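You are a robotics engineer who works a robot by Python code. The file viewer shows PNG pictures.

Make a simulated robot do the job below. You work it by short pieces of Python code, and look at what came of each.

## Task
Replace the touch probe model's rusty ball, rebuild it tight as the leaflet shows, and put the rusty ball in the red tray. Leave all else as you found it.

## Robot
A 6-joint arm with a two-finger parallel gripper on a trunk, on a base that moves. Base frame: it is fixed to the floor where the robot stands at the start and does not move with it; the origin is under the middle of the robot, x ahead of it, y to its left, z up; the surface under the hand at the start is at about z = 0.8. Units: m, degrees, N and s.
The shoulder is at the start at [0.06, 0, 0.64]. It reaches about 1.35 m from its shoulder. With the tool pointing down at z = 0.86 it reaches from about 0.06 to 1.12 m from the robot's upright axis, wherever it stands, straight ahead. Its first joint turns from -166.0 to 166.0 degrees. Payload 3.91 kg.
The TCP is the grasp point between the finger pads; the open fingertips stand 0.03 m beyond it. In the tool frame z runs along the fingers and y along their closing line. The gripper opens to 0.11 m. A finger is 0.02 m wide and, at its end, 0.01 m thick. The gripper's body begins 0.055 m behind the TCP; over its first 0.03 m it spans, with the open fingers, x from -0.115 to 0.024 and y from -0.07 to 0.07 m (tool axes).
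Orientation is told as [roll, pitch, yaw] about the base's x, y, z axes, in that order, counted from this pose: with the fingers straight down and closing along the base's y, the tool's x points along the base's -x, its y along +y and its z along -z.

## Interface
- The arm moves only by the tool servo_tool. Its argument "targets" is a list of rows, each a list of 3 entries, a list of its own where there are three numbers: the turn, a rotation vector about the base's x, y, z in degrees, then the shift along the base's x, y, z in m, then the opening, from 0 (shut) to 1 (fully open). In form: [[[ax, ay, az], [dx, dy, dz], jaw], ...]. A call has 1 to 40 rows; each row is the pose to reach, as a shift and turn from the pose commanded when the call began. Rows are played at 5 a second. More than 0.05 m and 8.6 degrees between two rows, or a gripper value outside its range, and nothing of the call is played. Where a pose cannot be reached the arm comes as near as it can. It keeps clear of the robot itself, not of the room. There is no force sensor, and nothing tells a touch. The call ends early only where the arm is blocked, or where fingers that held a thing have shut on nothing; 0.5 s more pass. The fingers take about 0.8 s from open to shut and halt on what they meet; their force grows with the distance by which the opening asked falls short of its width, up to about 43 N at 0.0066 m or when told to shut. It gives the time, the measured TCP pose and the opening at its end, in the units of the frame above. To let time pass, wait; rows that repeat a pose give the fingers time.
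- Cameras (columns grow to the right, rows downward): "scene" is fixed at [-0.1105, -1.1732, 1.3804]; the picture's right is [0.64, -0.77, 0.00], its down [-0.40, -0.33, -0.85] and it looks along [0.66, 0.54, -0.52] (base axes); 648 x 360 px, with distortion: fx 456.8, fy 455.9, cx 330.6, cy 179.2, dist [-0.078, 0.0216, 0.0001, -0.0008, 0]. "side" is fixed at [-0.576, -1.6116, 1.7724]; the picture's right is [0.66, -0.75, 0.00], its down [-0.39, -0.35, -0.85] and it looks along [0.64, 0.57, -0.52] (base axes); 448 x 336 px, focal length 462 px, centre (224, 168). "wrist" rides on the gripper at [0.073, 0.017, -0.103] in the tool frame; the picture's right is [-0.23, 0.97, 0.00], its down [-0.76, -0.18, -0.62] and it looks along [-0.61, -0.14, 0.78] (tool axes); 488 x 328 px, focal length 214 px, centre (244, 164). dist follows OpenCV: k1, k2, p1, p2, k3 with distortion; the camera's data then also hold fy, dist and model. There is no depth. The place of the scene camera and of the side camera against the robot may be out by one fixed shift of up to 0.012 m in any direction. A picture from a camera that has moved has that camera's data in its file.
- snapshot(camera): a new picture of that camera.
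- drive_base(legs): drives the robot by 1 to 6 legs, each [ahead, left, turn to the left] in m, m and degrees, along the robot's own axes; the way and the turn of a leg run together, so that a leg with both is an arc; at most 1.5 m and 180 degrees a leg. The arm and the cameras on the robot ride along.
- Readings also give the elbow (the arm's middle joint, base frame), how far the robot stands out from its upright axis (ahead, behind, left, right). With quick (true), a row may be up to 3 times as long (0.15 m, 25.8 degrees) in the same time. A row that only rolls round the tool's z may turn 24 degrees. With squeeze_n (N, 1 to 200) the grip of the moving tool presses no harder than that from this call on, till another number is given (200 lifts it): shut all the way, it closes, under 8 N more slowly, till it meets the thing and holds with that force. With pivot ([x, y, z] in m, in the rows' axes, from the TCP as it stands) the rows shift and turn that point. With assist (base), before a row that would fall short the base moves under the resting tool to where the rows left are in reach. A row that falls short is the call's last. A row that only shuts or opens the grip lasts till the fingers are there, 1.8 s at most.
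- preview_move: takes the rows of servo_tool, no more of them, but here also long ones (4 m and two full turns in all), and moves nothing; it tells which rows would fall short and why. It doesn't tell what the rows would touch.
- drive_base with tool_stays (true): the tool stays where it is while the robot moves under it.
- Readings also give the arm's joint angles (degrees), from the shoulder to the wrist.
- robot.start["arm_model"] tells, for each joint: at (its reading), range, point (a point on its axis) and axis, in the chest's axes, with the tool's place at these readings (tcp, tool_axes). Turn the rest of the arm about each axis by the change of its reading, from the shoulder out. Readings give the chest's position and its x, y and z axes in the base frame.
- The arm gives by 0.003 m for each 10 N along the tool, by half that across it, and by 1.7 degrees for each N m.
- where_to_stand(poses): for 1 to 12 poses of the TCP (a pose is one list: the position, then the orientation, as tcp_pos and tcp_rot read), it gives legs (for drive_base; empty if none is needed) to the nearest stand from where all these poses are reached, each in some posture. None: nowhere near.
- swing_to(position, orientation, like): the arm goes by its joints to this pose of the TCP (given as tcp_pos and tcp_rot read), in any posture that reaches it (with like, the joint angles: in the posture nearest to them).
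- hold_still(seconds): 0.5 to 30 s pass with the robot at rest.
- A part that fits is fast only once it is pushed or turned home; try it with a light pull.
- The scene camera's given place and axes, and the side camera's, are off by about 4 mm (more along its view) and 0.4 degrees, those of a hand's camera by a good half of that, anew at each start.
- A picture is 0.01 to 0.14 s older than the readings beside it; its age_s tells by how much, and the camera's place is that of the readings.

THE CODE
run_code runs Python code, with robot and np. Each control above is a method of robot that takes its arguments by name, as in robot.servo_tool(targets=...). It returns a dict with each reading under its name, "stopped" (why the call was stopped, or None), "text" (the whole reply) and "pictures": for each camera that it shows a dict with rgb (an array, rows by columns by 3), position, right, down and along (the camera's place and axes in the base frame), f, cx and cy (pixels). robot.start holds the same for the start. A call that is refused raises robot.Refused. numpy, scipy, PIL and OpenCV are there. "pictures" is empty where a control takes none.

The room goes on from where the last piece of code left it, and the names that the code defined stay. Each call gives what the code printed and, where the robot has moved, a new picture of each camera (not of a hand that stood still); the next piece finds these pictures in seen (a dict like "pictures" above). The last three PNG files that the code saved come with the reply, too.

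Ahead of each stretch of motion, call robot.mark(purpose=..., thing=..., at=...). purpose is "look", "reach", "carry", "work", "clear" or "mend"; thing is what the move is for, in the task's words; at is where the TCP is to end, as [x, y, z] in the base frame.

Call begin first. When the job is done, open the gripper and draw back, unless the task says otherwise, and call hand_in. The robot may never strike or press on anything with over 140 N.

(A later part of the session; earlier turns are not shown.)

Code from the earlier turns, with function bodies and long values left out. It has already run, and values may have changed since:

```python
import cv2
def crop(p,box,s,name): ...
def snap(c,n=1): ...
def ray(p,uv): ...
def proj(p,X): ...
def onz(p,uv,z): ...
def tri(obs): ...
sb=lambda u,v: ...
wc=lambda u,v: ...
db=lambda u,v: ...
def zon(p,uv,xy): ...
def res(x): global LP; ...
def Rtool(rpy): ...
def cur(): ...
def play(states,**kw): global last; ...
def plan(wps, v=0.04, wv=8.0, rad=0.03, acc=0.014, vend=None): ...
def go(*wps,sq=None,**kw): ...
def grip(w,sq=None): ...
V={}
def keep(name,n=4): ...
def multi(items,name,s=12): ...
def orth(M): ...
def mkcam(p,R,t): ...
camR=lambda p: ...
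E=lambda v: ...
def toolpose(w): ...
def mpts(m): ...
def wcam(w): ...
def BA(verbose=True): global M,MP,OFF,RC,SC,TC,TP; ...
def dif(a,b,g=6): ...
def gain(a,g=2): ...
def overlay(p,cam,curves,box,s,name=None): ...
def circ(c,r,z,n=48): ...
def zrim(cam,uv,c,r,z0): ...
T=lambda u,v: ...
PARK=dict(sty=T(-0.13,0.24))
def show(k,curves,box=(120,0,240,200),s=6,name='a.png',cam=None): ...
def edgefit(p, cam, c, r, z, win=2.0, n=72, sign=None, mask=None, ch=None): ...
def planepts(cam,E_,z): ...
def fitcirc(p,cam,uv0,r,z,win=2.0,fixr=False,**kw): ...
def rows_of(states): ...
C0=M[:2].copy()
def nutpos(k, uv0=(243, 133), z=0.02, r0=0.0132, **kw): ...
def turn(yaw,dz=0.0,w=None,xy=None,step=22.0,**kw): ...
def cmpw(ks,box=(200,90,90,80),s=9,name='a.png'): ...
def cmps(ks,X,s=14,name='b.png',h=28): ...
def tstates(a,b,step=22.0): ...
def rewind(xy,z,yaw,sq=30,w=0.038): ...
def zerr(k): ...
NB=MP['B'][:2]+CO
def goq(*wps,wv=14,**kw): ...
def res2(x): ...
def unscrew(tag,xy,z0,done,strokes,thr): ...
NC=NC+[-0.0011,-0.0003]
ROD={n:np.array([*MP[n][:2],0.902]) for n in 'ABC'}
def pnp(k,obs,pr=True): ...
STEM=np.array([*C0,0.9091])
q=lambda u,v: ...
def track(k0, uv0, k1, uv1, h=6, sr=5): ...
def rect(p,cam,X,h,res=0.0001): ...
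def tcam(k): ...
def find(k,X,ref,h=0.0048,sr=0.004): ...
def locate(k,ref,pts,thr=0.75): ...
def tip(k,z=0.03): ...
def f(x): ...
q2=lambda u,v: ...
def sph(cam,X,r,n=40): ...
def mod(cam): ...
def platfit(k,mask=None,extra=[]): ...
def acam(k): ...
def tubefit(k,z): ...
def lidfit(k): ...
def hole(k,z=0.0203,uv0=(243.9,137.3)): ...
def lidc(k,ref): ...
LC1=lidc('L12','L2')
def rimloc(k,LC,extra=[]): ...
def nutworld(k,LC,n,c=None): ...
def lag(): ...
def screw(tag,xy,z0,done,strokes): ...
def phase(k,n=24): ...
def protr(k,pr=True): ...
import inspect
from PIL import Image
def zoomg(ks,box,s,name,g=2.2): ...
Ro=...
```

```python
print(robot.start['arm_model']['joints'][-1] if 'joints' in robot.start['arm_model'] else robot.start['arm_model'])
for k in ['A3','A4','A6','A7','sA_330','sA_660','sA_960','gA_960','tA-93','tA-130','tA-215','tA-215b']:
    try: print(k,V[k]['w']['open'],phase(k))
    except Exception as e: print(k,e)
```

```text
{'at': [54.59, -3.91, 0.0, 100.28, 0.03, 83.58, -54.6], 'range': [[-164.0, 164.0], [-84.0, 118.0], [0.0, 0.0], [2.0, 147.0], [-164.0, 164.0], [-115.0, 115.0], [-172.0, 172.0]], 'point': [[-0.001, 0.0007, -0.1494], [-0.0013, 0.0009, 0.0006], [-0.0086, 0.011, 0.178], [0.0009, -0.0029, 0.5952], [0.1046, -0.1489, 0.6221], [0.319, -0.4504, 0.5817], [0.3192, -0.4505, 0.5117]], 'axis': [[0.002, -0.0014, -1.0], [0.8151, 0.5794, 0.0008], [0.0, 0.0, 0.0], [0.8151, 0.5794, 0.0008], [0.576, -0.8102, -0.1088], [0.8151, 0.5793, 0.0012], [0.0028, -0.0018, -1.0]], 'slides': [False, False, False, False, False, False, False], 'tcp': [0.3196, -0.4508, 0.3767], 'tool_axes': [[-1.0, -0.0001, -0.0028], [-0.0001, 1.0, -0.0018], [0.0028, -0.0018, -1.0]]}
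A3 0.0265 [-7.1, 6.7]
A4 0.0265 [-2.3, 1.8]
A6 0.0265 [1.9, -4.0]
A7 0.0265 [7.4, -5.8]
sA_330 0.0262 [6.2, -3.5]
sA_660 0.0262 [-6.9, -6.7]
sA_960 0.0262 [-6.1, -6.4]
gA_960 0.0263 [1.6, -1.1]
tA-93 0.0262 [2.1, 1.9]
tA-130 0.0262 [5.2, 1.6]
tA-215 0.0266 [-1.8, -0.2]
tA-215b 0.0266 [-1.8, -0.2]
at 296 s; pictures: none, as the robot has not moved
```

```python
turn(-222,0.0,step=7)
keep('tA-222',8); zerr('tA-222'); print(lag())
zoomg(['tA-215b','tA-222'],(219,108,50,52),16,'a.png',1.7)
```

```text
t 296.9 cmd [   0.4682   -0.5352    0.9175 -222.        0.    ] err mm [-2.2  1.6  2.3] rot [0.1, 0.2, 138.6] open 0.027 j6 168.7
tA-222 tcp [ 0.4662 -0.5337  0.9194] err [-2.   1.5  1.9]
0.6
at 297 s; pictures: scene, wrist, side, a.png
```

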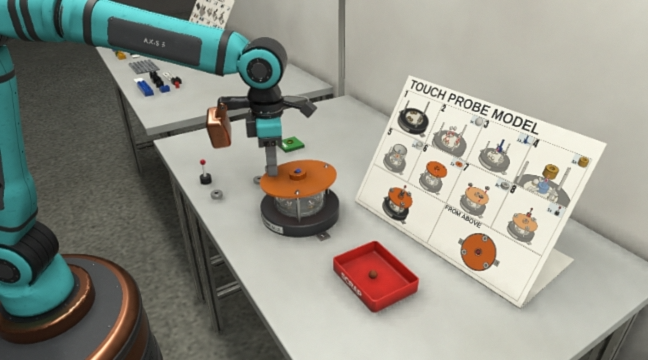

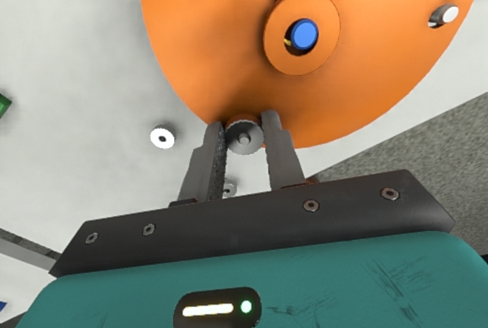

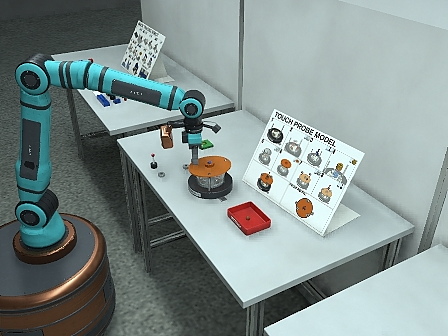

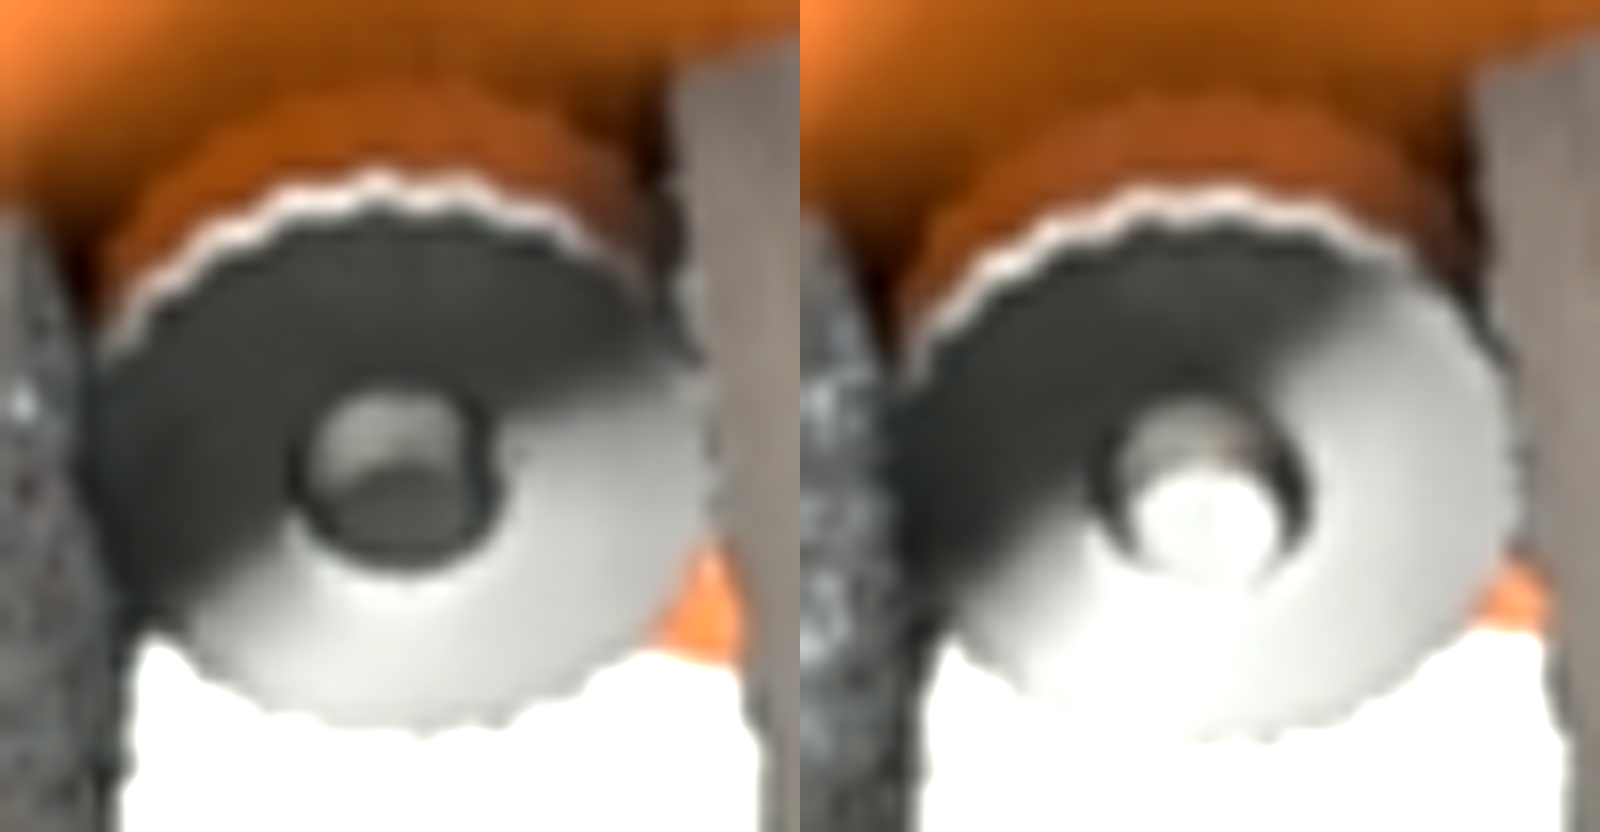

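```python
for k in ['A_down','A_rel','B_up','B_down','B_rel','C_down','C_rel','nA1','nA2','nA3','nA4','nA5']: print(k,V[k]['w']['cmd'],V[k]['w']['open'])
print(PARK,NB,NC)
for k in ['B_down','C_down','nA1','nA2']: hole(k)
```

```text
A_down [ 0.4609 -0.4193  0.8288 45.      0.    ] 0.0265
A_rel [ 0.4609 -0.4193  0.8288 45.      0.042 ] 0.0425
B_up [  0.5452  -0.623    0.932  -35.       0.    ] 0.0264
B_down [ 0.513  -0.4371  0.8296 45.      0.    ] 0.0264
B_rel [ 0.513  -0.4371  0.8296 45.      0.042 ] 0.0419
C_down [ 0.4072 -0.4063  0.8293 45.      0.    ] 0.0268
C_rel [ 0.4072 -0.4063  0.8293 45.      0.042 ] 0.0419
nA1 [ 0.4609 -0.4193  0.8296 45.      0.044 ] 0.0439
nA2 [ 0.4609 -0.4193  0.8296 45.      0.    ] 0.0262
nA3 [  0.4682  -0.5352   0.9355 115.       0.    ] 0.0262
nA4 [  0.4673  -0.5353   0.9275 115.       0.    ] 0.0262
nA5 [  0.4673  -0.5353   0.9202 115.       0.    ] 0.0262
{'sty': array([ 0.4334, -0.3314]), 'A': array([ 0.4609, -0.4193]), 'B': array([ 0.513 , -0.4371]), 'C': array([ 0.4072, -0.4063]), 'lid': array([ 0.5272, -0.2095]), 'tube': array([ 0.6282, -0.4711]), 'car': array([ 0.561 , -0.3584])} [ 0.5452 -0.623 ] [ 0.4296 -0.6461]
B_down hole uv [243.7 137.3] tool [-0.62 -0.09] r 4.41 world [0.5  0.38] 48 0.09
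C_down hole uv [243.6 136.4] tool [ 0.07 -0.03] r 4.41 world [-0.03 -0.07] 48 0.07
nA1 hole uv [243.9 136.6] tool [-0.1   0.16] r 4.35 world [-0.04  0.18] 48 0.09
nA2 hole uv [243.7 136.9] tool [-0.34 -0.03] r 4.43 world [0.26 0.22] 48 0.13
at 297 s; pictures: none, as the robot has not moved
```

```python
NAc=np.array([0.4682,-0.5352]); b=PARK['B']
robot.mark(purpose='clear',thing='thumb nut',at=[*NAc,0.95])
grip(0.042)
robot.mark(purpose='reach',thing='second thumb nut',at=[*b,0.8296])
goq([*NAc,0.953,-212,0.044],[*b,0.953,35,0.044],[*b,0.90,45,0.044],[*b,0.8296,45,0.044],wv=16,vend=0.008,rad=0.02)
keep('nB1'); hole('nB1'); cmpw(['B_rel','nB1'],(194,85,100,100),6)
```

```text
t 297.6 cmd [   0.4682   -0.5352    0.9175 -222.        0.042 ] err mm [-0.9  2.5  1.5] rot [0.3, 0.0, 138.1] open 0.0419 j6 169.2
t 302.8 cmd [ 0.513  -0.4371  0.8296 45.      0.044 ] err mm [-3.   2.4  1.4] rot [-0.1, -0.2, 45.0] open 0.0448 j6 -89.2
nB1 hole uv [243.7 139.8] tool [-2.51 -0.56] r 4.47 world [2.18 1.38] 48 0.05
at 303 s; pictures: scene, wrist, side, a.png
```

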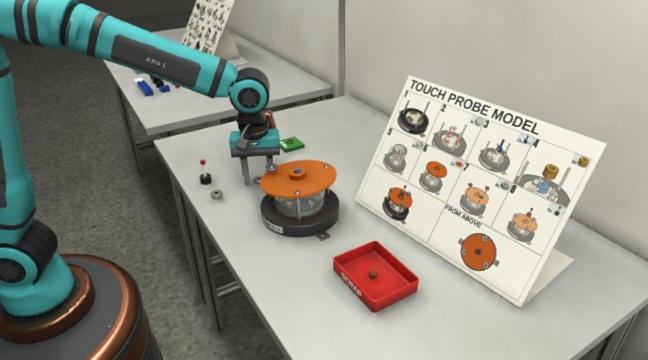

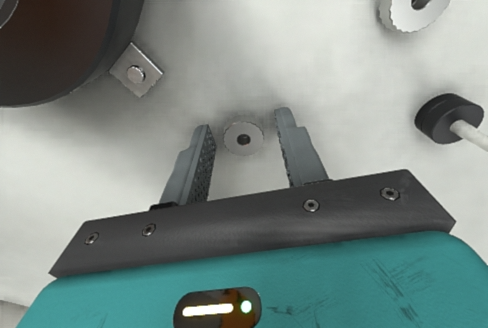

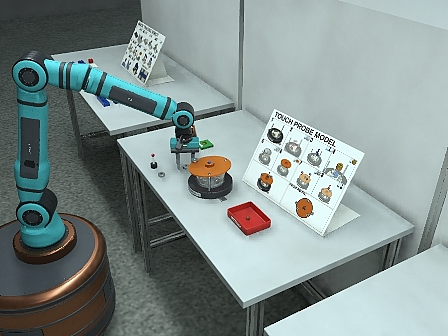

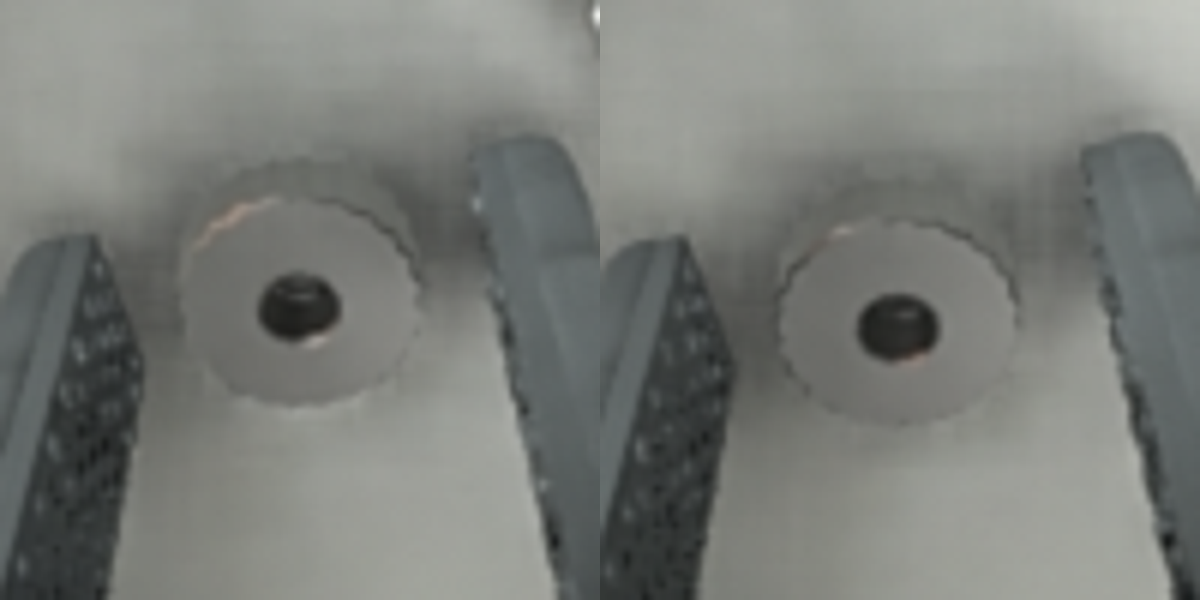

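```python
for k in ['B_down','B_rel','nB1','nA1','nA2']:
    zerr(k); hole(k); w=V[k]['w']; R,t=toolpose(w); print(w['rot'],np.round(Ro.from_matrix(R@Rtool([0,0,45]).T).as_rotvec(degrees=True),2))
multi([(V[k]['w'],(0,0,488,200)) for k in ['B_rel','nB1']],'a.png',2)
```

```text
B_down tcp [ 0.5111 -0.434   0.8315] err [-1.9  3.1  1.9]
B_down hole uv [243.7 137.3] tool [-0.62 -0.09] r 4.41 world [0.5  0.38] 48 0.09
[ 0.  -0.1 45.1] [-0.07 -0.04  0.11]
B_rel tcp [ 0.5114 -0.4341  0.831 ] err [-1.6  3.   1.4]
B_rel hole uv [243.8 136.4] tool [0.04 0.14] r 4.37 world [-0.13  0.07] 48 0.12
[ 0.  -0.1 45.1] [-0.02  0.02  0.11]
nB1 tcp [ 0.5105 -0.4355  0.831 ] err [-2.4  1.6  1.4]
nB1 hole uv [243.7 139.8] tool [-2.51 -0.56] r 4.47 world [2.18 1.38] 48 0.05
[-0.1 -0.2 45. ] [ 0.06 -0.14 -0.11]
nA1 tcp [ 0.4592 -0.4177  0.8326] err [-1.7  1.6  3. ]
nA1 hole uv [243.9 136.6] tool [-0.1   0.16] r 4.35 world [-0.04  0.18] 48 0.09
[-0.2  0.  45.1] [-0.05 -0.02  0.05]
nA2 tcp [ 0.4598 -0.4183  0.8326] err [-1.1  1.1  3. ]
nA2 hole uv [243.7 136.9] tool [-0.34 -0.03] r 4.43 world [0.26 0.22] 48 0.13
[ 0.1  0.  45.1] [ 0.02 -0.    0.16]
at 303 s; pictures: a.png
```

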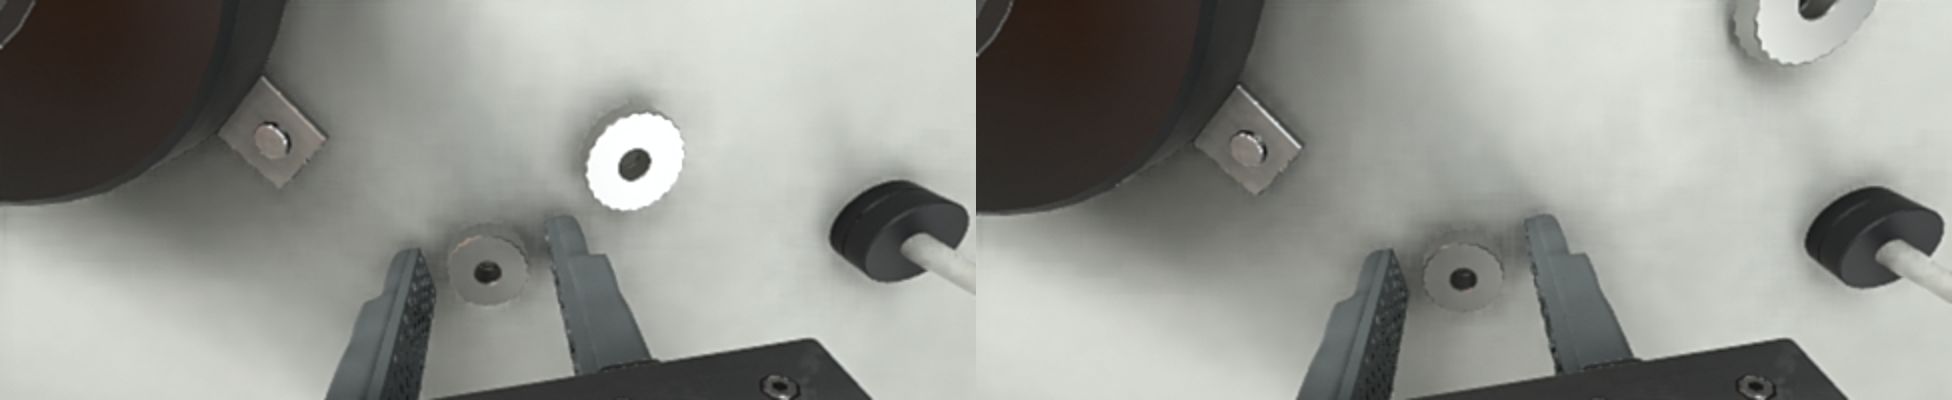

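```python
b2=b+[0.0021,0.0015]
play([[*b2,0.8296,45,0.04],[*b2,0.8296,45,0.036],[*b2,0.8296,45,0]],squeeze_n=30)
keep('nB2'); hole('nB2'); zerr('nB2'); cmpw(['nA2','nB2'],(194,85,100,100),6)
```

```text
t 303.8 cmd [ 0.5151 -0.4356  0.8296 45.      0.    ] err mm [-2.7  1.5  1.6] rot [0.2, -0.1, 45.0] open 0.0264 j6 -89.0
nB2 hole uv [243.3 136.3] tool [ 0.21 -0.22] r 4.54 world [ 0.  -0.3] 48 0.09
nB2 tcp [ 0.5125 -0.4338  0.8308] err [-2.6  1.8  1.2]
at 304 s; pictures: scene, wrist, side, a.png
```

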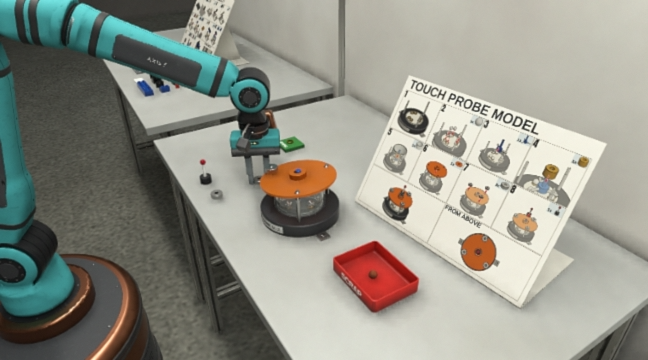

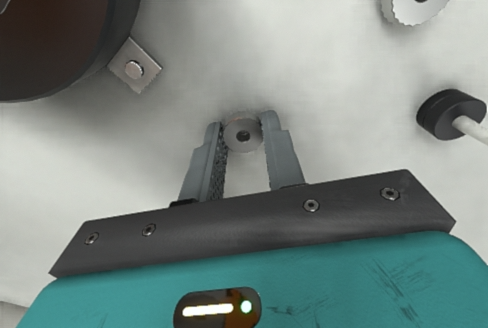

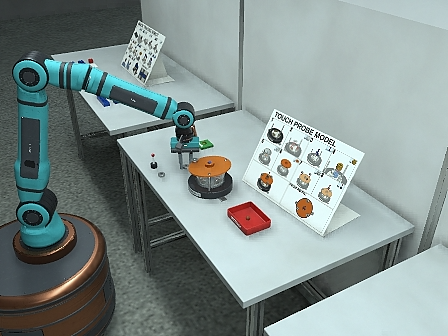

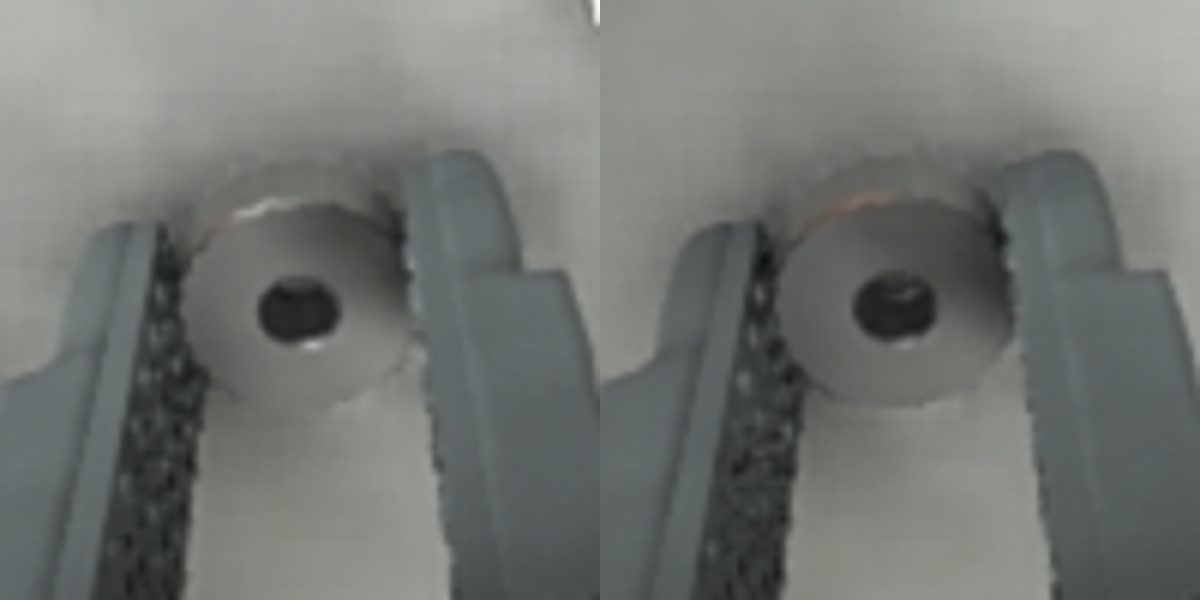

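```python
robot.mark(purpose='carry',thing='second thumb nut',at=[*NB,0.9202])
go([*b2,0.9,45,0],[*b2,0.958,52,0],[*NB,0.962,113,0],[*NB,0.9355,115,0],vend=0.008)
keep('nB3'); dd=nutworld('nB3',LC1,'B'); zerr('nB3')
print('A ref'); nutworld('nA3',LC1,'A'); nutworld('nA4',LC1,'A'); nutworld('nA5',LC1,'A')
cmpw(['nA3','nB3'],(194,75,100,100),6)
```

```text
t 307.2 cmd [  0.5452  -0.623    0.9355 115.       0.    ] err mm [-1.8  2.   2.6] rot [-0.2, -0.1, 114.9] open 0.0263 j6 -167.0
nB3 hole uv [243.4 136.4] tool [ 0.08 -0.12] r 4.35 world [ 0.14 -0.02] 48 0.05
nB3 nut top [ 0.5448 -0.6223  0.9165] minus rod mm [ 2.33 -0.97 16.85]
nB3 tcp [ 0.5434 -0.6208  0.9378] err [-1.8  2.2  2.3]
A ref
nA3 hole uv [243.9 137. ] tool [-0.45  0.06] r 4.3 world [-0.25  0.38] 42 0.08
nA3 nut top [ 0.4667 -0.5334  0.9171] minus rod mm [ 1.17  0.17 17.39]
nA4 hole uv [243.9 137.1] tool [-0.48  0.04] r 4.27 world [-0.24  0.42] 48 0.05
nA4 nut top [ 0.4655 -0.5341  0.9099] minus rod mm [-0.02 -0.53 10.2 ]
nA5 hole uv [243.8 136.7] tool [-0.15  0.07] r 4.49 world [-0.13  0.11] 48 0.03
nA5 nut top [ 0.4655 -0.5337  0.904 ] minus rod mm [ 0.05 -0.11  4.32]
at 307 s; pictures: scene, wrist, side, a.png
```

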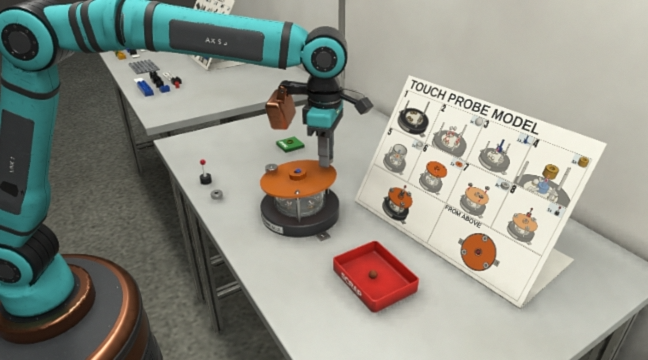

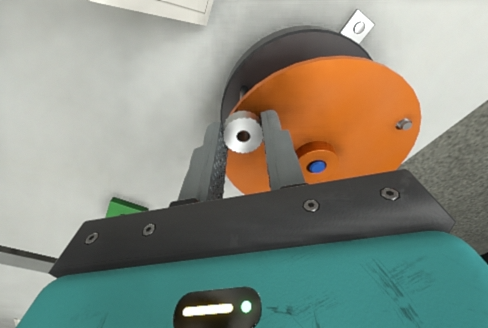

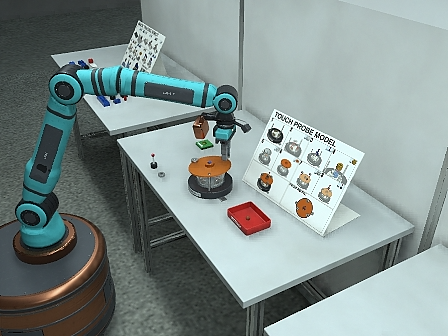

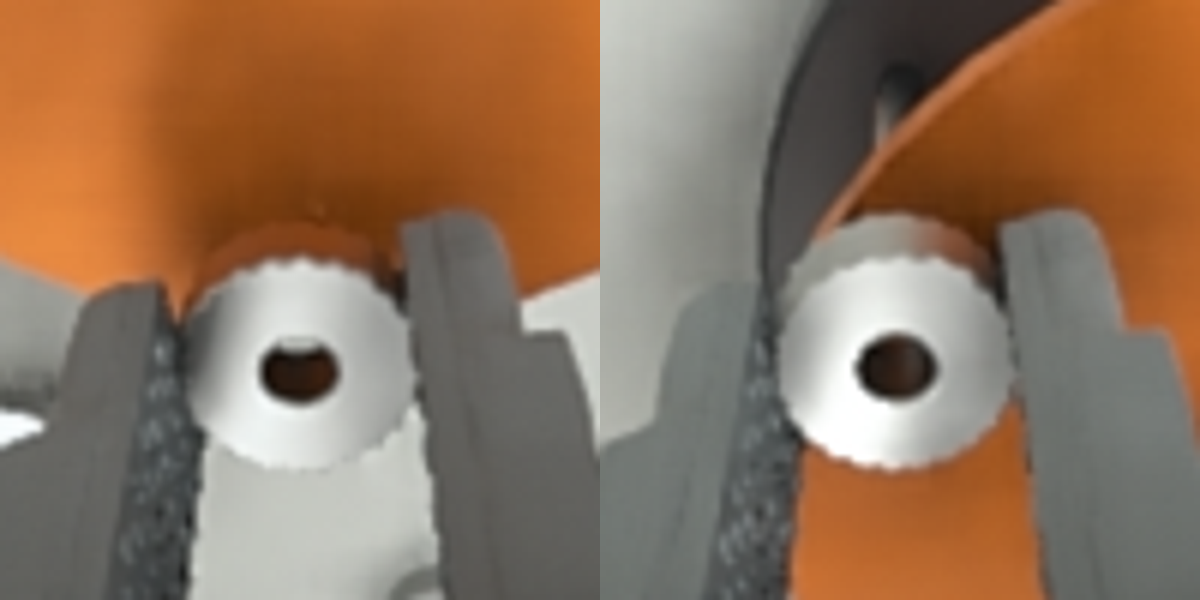

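```python
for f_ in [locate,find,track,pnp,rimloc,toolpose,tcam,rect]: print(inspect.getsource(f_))
for k in ['B_330','B_660','B_990']:
    print(V[k]['w']['cmd']); nutworld(k,LC1,'B',c=np.array([-0.3e-3,0]))
multi([(V[k]['w'],(170,0,270,200)) for k in ['B_990','nB3']],'a.png',3.5)
```

```text
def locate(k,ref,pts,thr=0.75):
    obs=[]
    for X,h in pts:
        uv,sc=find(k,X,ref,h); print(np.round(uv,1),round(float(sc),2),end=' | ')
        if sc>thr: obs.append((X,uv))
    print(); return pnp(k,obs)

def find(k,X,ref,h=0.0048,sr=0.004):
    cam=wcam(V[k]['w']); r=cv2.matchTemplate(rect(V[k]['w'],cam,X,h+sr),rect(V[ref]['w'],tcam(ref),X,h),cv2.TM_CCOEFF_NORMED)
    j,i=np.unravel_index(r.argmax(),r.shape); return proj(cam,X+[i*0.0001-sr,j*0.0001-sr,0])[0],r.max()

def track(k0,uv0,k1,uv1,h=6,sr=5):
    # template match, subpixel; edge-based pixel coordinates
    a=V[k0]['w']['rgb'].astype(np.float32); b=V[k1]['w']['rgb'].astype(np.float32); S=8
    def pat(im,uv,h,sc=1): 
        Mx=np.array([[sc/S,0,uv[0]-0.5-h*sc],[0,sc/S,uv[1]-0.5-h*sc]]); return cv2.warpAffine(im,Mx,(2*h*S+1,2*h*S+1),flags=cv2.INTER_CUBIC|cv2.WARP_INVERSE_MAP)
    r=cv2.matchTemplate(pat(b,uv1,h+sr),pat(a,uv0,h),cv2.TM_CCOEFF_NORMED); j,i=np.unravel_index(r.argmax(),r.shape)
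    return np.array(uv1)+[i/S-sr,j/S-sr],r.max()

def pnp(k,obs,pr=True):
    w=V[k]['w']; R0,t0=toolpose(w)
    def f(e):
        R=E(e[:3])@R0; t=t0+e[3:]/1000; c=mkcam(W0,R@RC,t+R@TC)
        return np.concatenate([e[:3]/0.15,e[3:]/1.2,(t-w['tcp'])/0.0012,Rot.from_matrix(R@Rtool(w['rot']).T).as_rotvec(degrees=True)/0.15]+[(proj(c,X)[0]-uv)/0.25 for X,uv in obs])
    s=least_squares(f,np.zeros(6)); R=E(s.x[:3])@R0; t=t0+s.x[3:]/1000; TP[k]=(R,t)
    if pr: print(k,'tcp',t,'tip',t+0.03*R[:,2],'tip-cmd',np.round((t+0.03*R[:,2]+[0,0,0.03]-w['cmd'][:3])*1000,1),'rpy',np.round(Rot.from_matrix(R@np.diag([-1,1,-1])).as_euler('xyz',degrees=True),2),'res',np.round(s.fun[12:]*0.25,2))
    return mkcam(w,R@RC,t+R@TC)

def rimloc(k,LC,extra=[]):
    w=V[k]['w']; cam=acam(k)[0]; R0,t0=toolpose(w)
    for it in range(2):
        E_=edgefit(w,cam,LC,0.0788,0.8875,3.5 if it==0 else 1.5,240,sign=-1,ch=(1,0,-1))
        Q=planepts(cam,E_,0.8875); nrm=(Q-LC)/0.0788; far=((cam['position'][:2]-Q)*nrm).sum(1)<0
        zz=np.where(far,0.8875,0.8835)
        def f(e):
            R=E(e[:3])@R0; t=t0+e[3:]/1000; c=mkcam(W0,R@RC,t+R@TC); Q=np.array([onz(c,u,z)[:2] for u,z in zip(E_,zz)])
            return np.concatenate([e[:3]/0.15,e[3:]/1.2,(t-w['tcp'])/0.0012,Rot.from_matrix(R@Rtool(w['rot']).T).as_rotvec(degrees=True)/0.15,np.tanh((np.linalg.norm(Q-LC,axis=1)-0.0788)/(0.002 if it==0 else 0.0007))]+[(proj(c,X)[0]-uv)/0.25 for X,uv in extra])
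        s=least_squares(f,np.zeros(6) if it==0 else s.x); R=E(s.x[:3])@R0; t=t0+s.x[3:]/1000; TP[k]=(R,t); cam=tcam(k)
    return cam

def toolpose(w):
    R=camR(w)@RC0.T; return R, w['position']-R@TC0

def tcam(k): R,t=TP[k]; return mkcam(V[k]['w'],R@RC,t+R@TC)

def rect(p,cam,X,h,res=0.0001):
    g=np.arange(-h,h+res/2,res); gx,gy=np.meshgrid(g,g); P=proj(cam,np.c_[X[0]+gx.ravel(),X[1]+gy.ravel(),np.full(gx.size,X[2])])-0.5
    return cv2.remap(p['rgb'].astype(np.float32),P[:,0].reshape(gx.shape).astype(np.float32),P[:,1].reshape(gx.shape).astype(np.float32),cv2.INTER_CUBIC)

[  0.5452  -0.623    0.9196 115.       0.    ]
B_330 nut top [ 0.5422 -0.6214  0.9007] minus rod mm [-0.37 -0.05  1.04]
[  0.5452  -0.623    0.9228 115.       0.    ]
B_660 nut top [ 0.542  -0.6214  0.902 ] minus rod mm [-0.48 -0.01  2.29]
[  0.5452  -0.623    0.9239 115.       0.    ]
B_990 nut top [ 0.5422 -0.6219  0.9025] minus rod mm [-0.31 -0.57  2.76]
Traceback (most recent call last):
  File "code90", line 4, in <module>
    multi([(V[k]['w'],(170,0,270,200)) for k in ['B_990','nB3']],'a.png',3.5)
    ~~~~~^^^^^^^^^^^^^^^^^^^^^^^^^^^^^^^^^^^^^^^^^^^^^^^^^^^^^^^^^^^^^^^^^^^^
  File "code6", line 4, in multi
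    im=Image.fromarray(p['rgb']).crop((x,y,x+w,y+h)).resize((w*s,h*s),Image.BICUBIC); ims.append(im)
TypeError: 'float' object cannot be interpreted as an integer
at 307 s; pictures: none, as the robot has not moved
```

```python
multi([(V[k]['w'],(170,0,270,200)) for k in ['B_990','nB3']],'a.png',3)
cam=tcam('nB3'); print(proj(cam,np.array([*MP['C'][:2],0.902])),proj(cam,STEM), ROD)
Xb=onz(cam,(358,27),0.803); print(Xb)
for ref in ['B_330','B_660','B_990']:
    print(ref,proj(tcam(ref),Xb),find('nB3',Xb,ref,0.014),proj(cam,Xb),find('nB3',STEM,ref,0.007))
```

```text
[[408.7742 128.7838]] [[319.6417 170.2522]] {'A': array([ 0.4655, -0.5336,  0.902 ]), 'B': array([ 0.5425, -0.6214,  0.902 ]), 'C': array([ 0.428 , -0.6442,  0.902 ])}
[ 0.451  -0.6919  0.803 ]
B_330 [[363.0297  28.6464]] (array([355.988 ,  24.2114]), np.float32(0.98484844)) [[358.  27.]] (array([319.8406, 171.9451]), np.float32(0.5205648))
B_660 [[362.2099  27.8015]] (array([356.1853,  24.2633]), np.float32(0.98344314)) [[358.  27.]] (array([318.5559, 171.7325]), np.float32(0.5353291))
B_990 [[362.0882  29.5641]] (array([356.0023,  23.9339]), np.float32(0.9887959)) [[358.  27.]] (array([318.9065, 171.7905]), np.float32(0.53160024))
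at 307 s; pictures: a.png
```

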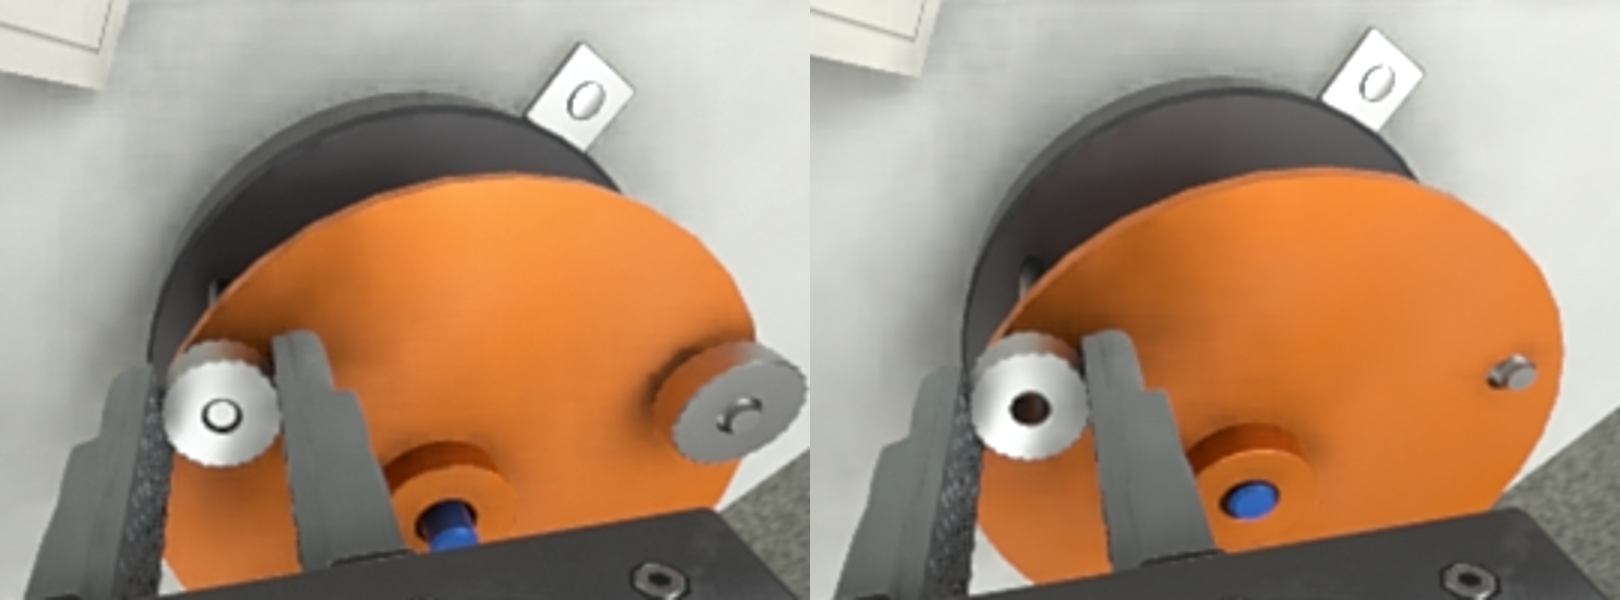

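```python
ref='B_990'; cr=tcam(ref)
w=V['nB3']['w']
# stud C top in both pictures
c1=fitcirc(V[ref]['w'],cr,(417.5,139),0.003,0.902,win=1.6,sign=-1,n=48); print(c1)
multi([(V[ref]['w'],(400,122,36,36)),(w,(389,107,36,36))],'a.png',20)
Xl=onz(cr,(203,29),0.803)
for r_ in ['B_330','B_660','B_990']:
    print(find('nB3',Xl,r_,0.02,0.008))
print(proj(cr,ROD['C']),proj(wcam(w),ROD['C']),proj(wcam(w),Xb),proj(wcam(w),Xl),proj(wcam(w),STEM))
print(LC1)
```

```text
(array([ 0.4272, -0.6436]), np.float64(0.002905685879104313), array([418.315 , 140.3595]), 32, np.float64(0.07309158735057351))
(array([210.2471,  26.3082]), np.float32(0.9577758))
(array([210.4612,  26.3595]), np.float32(0.95516783))
(array([210.7137,  27.1796]), np.float32(0.9148864))
[[417.8715 139.4085]] [[408.3068 125.7184]] [[357.383   24.2978]] [[206.3165  24.8565]] [[318.8862 167.6772]]
[ 0.4783 -0.5996]
at 307 s; pictures: a.png
```

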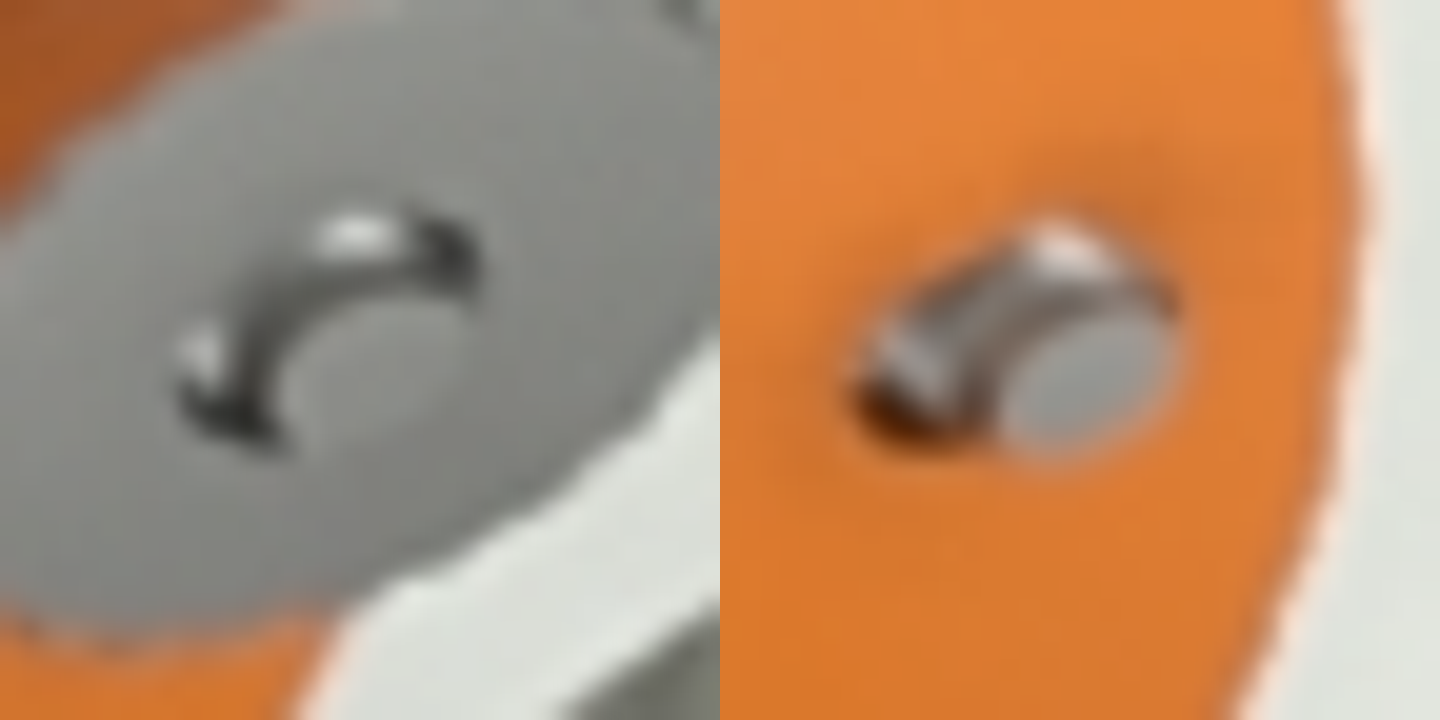

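```python
XC=onz(cr,(418.9,140.4),0.902); print(XC)
uvl,sc=track(ref,(203,28),'nB3',(205.5,24.5),h=12,sr=4); print(uvl,sc); Xl=onz(cr,(203,28),0.803)
cs=fitcirc(w,wcam(w),(317,167.5),0.0055,0.909,win=2,sign=-1,ch=(-1,0,1),n=60); print(cs)
cam=pnp('nB3',[(XC,np.array([407.5,126.2])),(Xb,np.array([356.0,23.95])),(Xl,uvl)])
R,t=TP['nB3']; c,_=hole('nB3'); print((t+R@[*c,0.0203]-MP['B'])*1000, 'ref was -0.31 -0.57', proj(cam,STEM))
print(fitcirc(w,cam,proj(cam,[*C0,0.8875])[0],0.0787,0.8875,n=240,ch=(1,0,-1),sign=-1,mask=lambda q:q[1]<165))
print(fitcirc(V[ref]['w'],cr,proj(cr,[*C0,0.8875])[0],0.0787,0.8875,n=240,ch=(1,0,-1),sign=-1,mask=lambda q:q[1]<110))
cmps(['L12','tA-130','nB3'],np.array([*C0,0.875]),6,'b.png',h=50)
```

```text
[ 0.4268 -0.6436  0.902 ]
[204.875  23.75 ] 0.9573729
(array([ 0.48  , -0.6001]), np.float64(0.0063565429349999375), array([317.4775, 166.9794]), 60, np.float64(0.1145259247657994))
nB3 tcp [ 0.5423 -0.6207  0.9378] tip [ 0.5423 -0.6206  0.9078] tip-cmd [-2.9  2.3  2.3] rpy [ -0.14  -0.11 114.88] res [ 0.02  0.02 -0.03  0.02  0.1  -0.03]
nB3 hole uv [243.4 136.4] tool [ 0.08 -0.12] r 4.35 world [ 0.14 -0.02] 48 0.05
[-0.0879  0.6935 17.8115] ref was -0.31 -0.57 [[317.3512 167.289 ]]
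(array([ 0.4726, -0.5901]), np.float64(0.08629033145621627), array([312.9447, 161.0649]), 86, np.float64(0.1275867928507493))
(array([ 0.4798, -0.5998]), np.float64(0.07923781696454281), array([312.9655, 163.9532]), 71, np.float64(0.16201451629249686))
at 307 s; pictures: b.png
```

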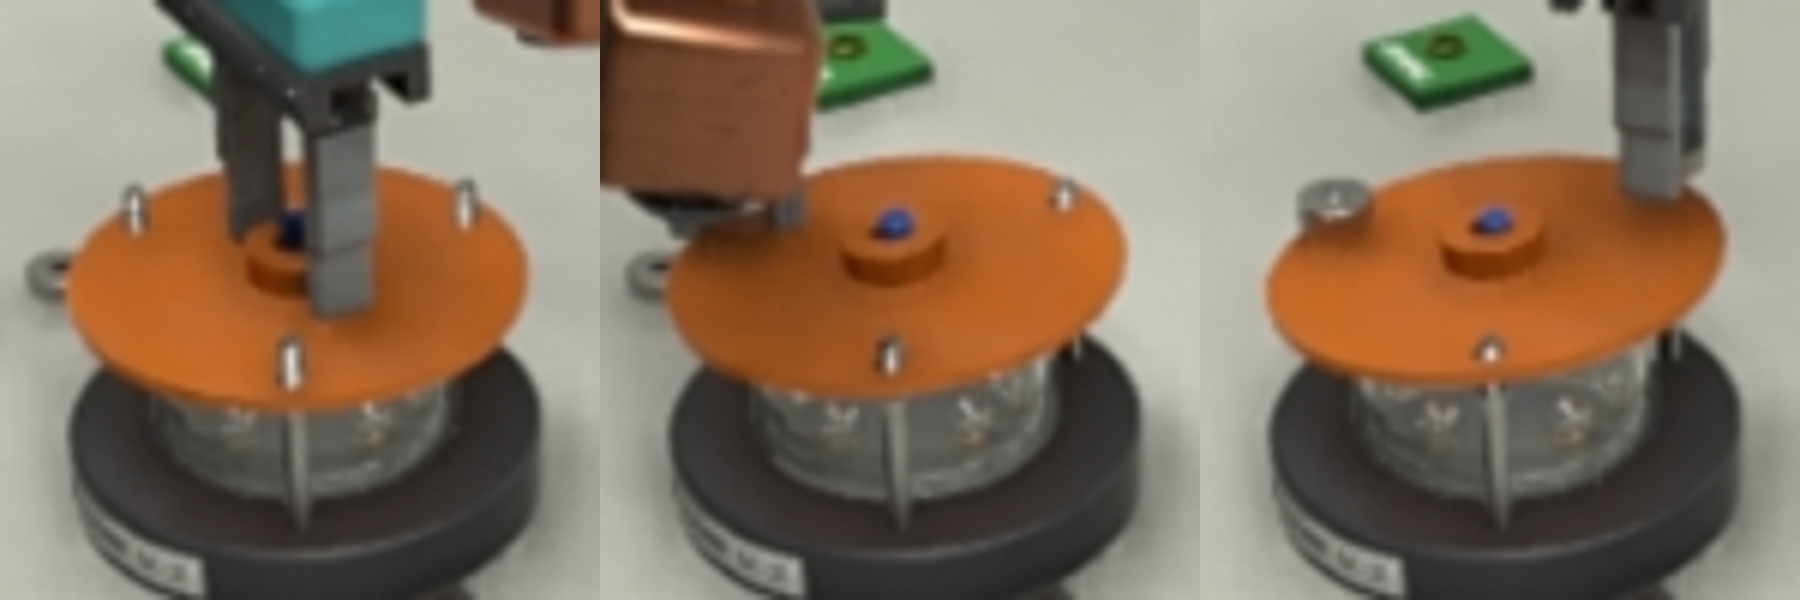

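```python
ks=['nA3','sA_960','gA_960','tA55','tA20','tA-12','tA-34','tA-56','tA-93','tA-130','tA-215b','tA-222','nB1','nB3']
ang=[0,960,960,1020,1055,1087,1109,1131,1168,1205,1290,1297,0,0]
u=proj(SC,np.array([*C0,0.875]))[0].astype(int); print(u)
def lidedge(p,cols=range(304,320)):
    a=p['rgb'].astype(float); o=(a[...,0]-a[...,2])/(a.sum(2)+30); out=[]
    for x in cols:
        col=o[180:205,x]; th=(np.median(col[:4])+np.median(col[-3:]))/2; j=np.where(col>th)[0].max(); out.append(180+j+(col[j]-th)/(col[j]-col[j+1]) if j<24 else np.nan)
    return np.nanmean(out)
for k in ['0','6','A3']: print(k,round(lidedge(V[k]['s']),2))
for k,a_ in zip(ks,ang): print(k,a_,round(lidedge(V[k]['s']),2))
cmps(['A3','nB3'],np.array([*C0,0.86]),9,'b.png',h=50)
```

```text
[299 184]
0 200.16
6 200.16
A3 200.15
nA3 0 200.14
sA_960 960 200.16
gA_960 960 200.14
tA55 1020 200.14
tA20 1055 200.13
tA-12 1087 200.08
tA-34 1109 199.82
tA-56 1131 199.29
tA-93 1168 198.09
tA-130 1205 196.77
tA-215b 1290 194.74
tA-222 1297 194.58
nB1 0 194.5
nB3 0 194.47
at 307 s; pictures: b.png
```

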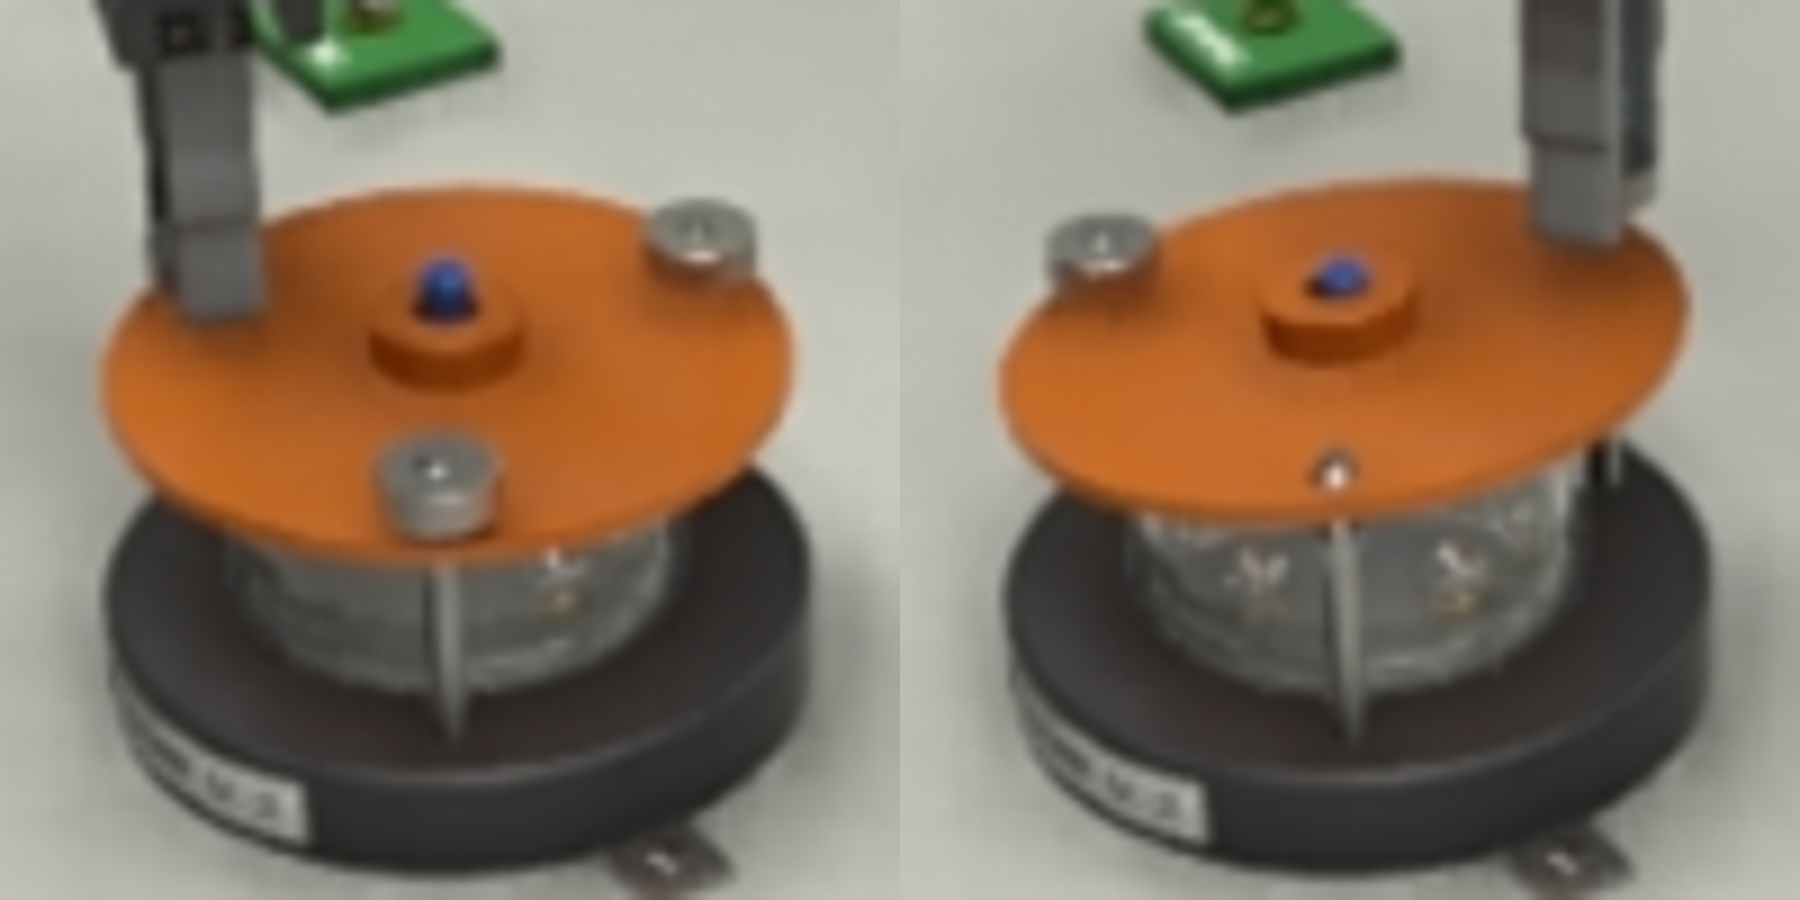

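```python
FB=[(XC,np.array([407.5,126.2]),5),(Xb,np.array([356.0,23.95]),12),(Xl,uvl,12)]
def fixloc(k,ref,F,n):
    cam=acam(k)[0]; obs=[]
    for X,uv,h in F:
        u,sc=track(ref,uv,k,proj(cam,X)[0],h=h,sr=5); print(np.round(u,1),round(float(sc),2),end=' | ')
        if sc>0.7: obs.append((X,u))
    print(); pnp(k,obs); R,t=TP[k]; c,_=hole(k); d=t+R@[*c,0.0203]-MP[n]; print('nut minus rod mm',np.round(d*1000,2)); return d
pB=NB+[-0.0002,-0.0008]
robot.mark(purpose='carry',thing='second thumb nut',at=[*pB,0.929])
go([*pB,0.929,115,0],v=0.004,acc=0.003)
keep('nB4'); fixloc('nB4','nB3',FB,'B'); print(lidedge(V['nB4']['s']))
cmpw(['nB3','nB4','nA4'],(194,75,100,100),6); cmps(['nB3','nB4'],MP['B'],14,'b.png')
```

```text
t 308.2 cmd [  0.545   -0.6238   0.929  115.       0.    ] err mm [-2.8  2.3  3.6] rot [-0.2, -0.2, 114.9] open 0.0263 j6 -167.1
[410.  129.9] 0.97 | [357.3  24.9] 0.97 | [203.6  24.8] 0.98 | 
nB4 tcp [ 0.5417 -0.6213  0.9334] tip [ 0.5418 -0.6212  0.9034] tip-cmd [-3.3  2.6  4.4] rpy [ -0.2   -0.16 114.86] res [ 0.1   0.02 -0.04  0.09  0.03 -0.05]
nB4 hole uv [243.4 136.5] tool [ 0.05 -0.17] r 4.34 world [0.17 0.02] 48 0.06
nut minus rod mm [-0.62  0.13 13.4 ]
194.4634707435655
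at 308 s; pictures: scene, wrist, side, a.png, b.png
```

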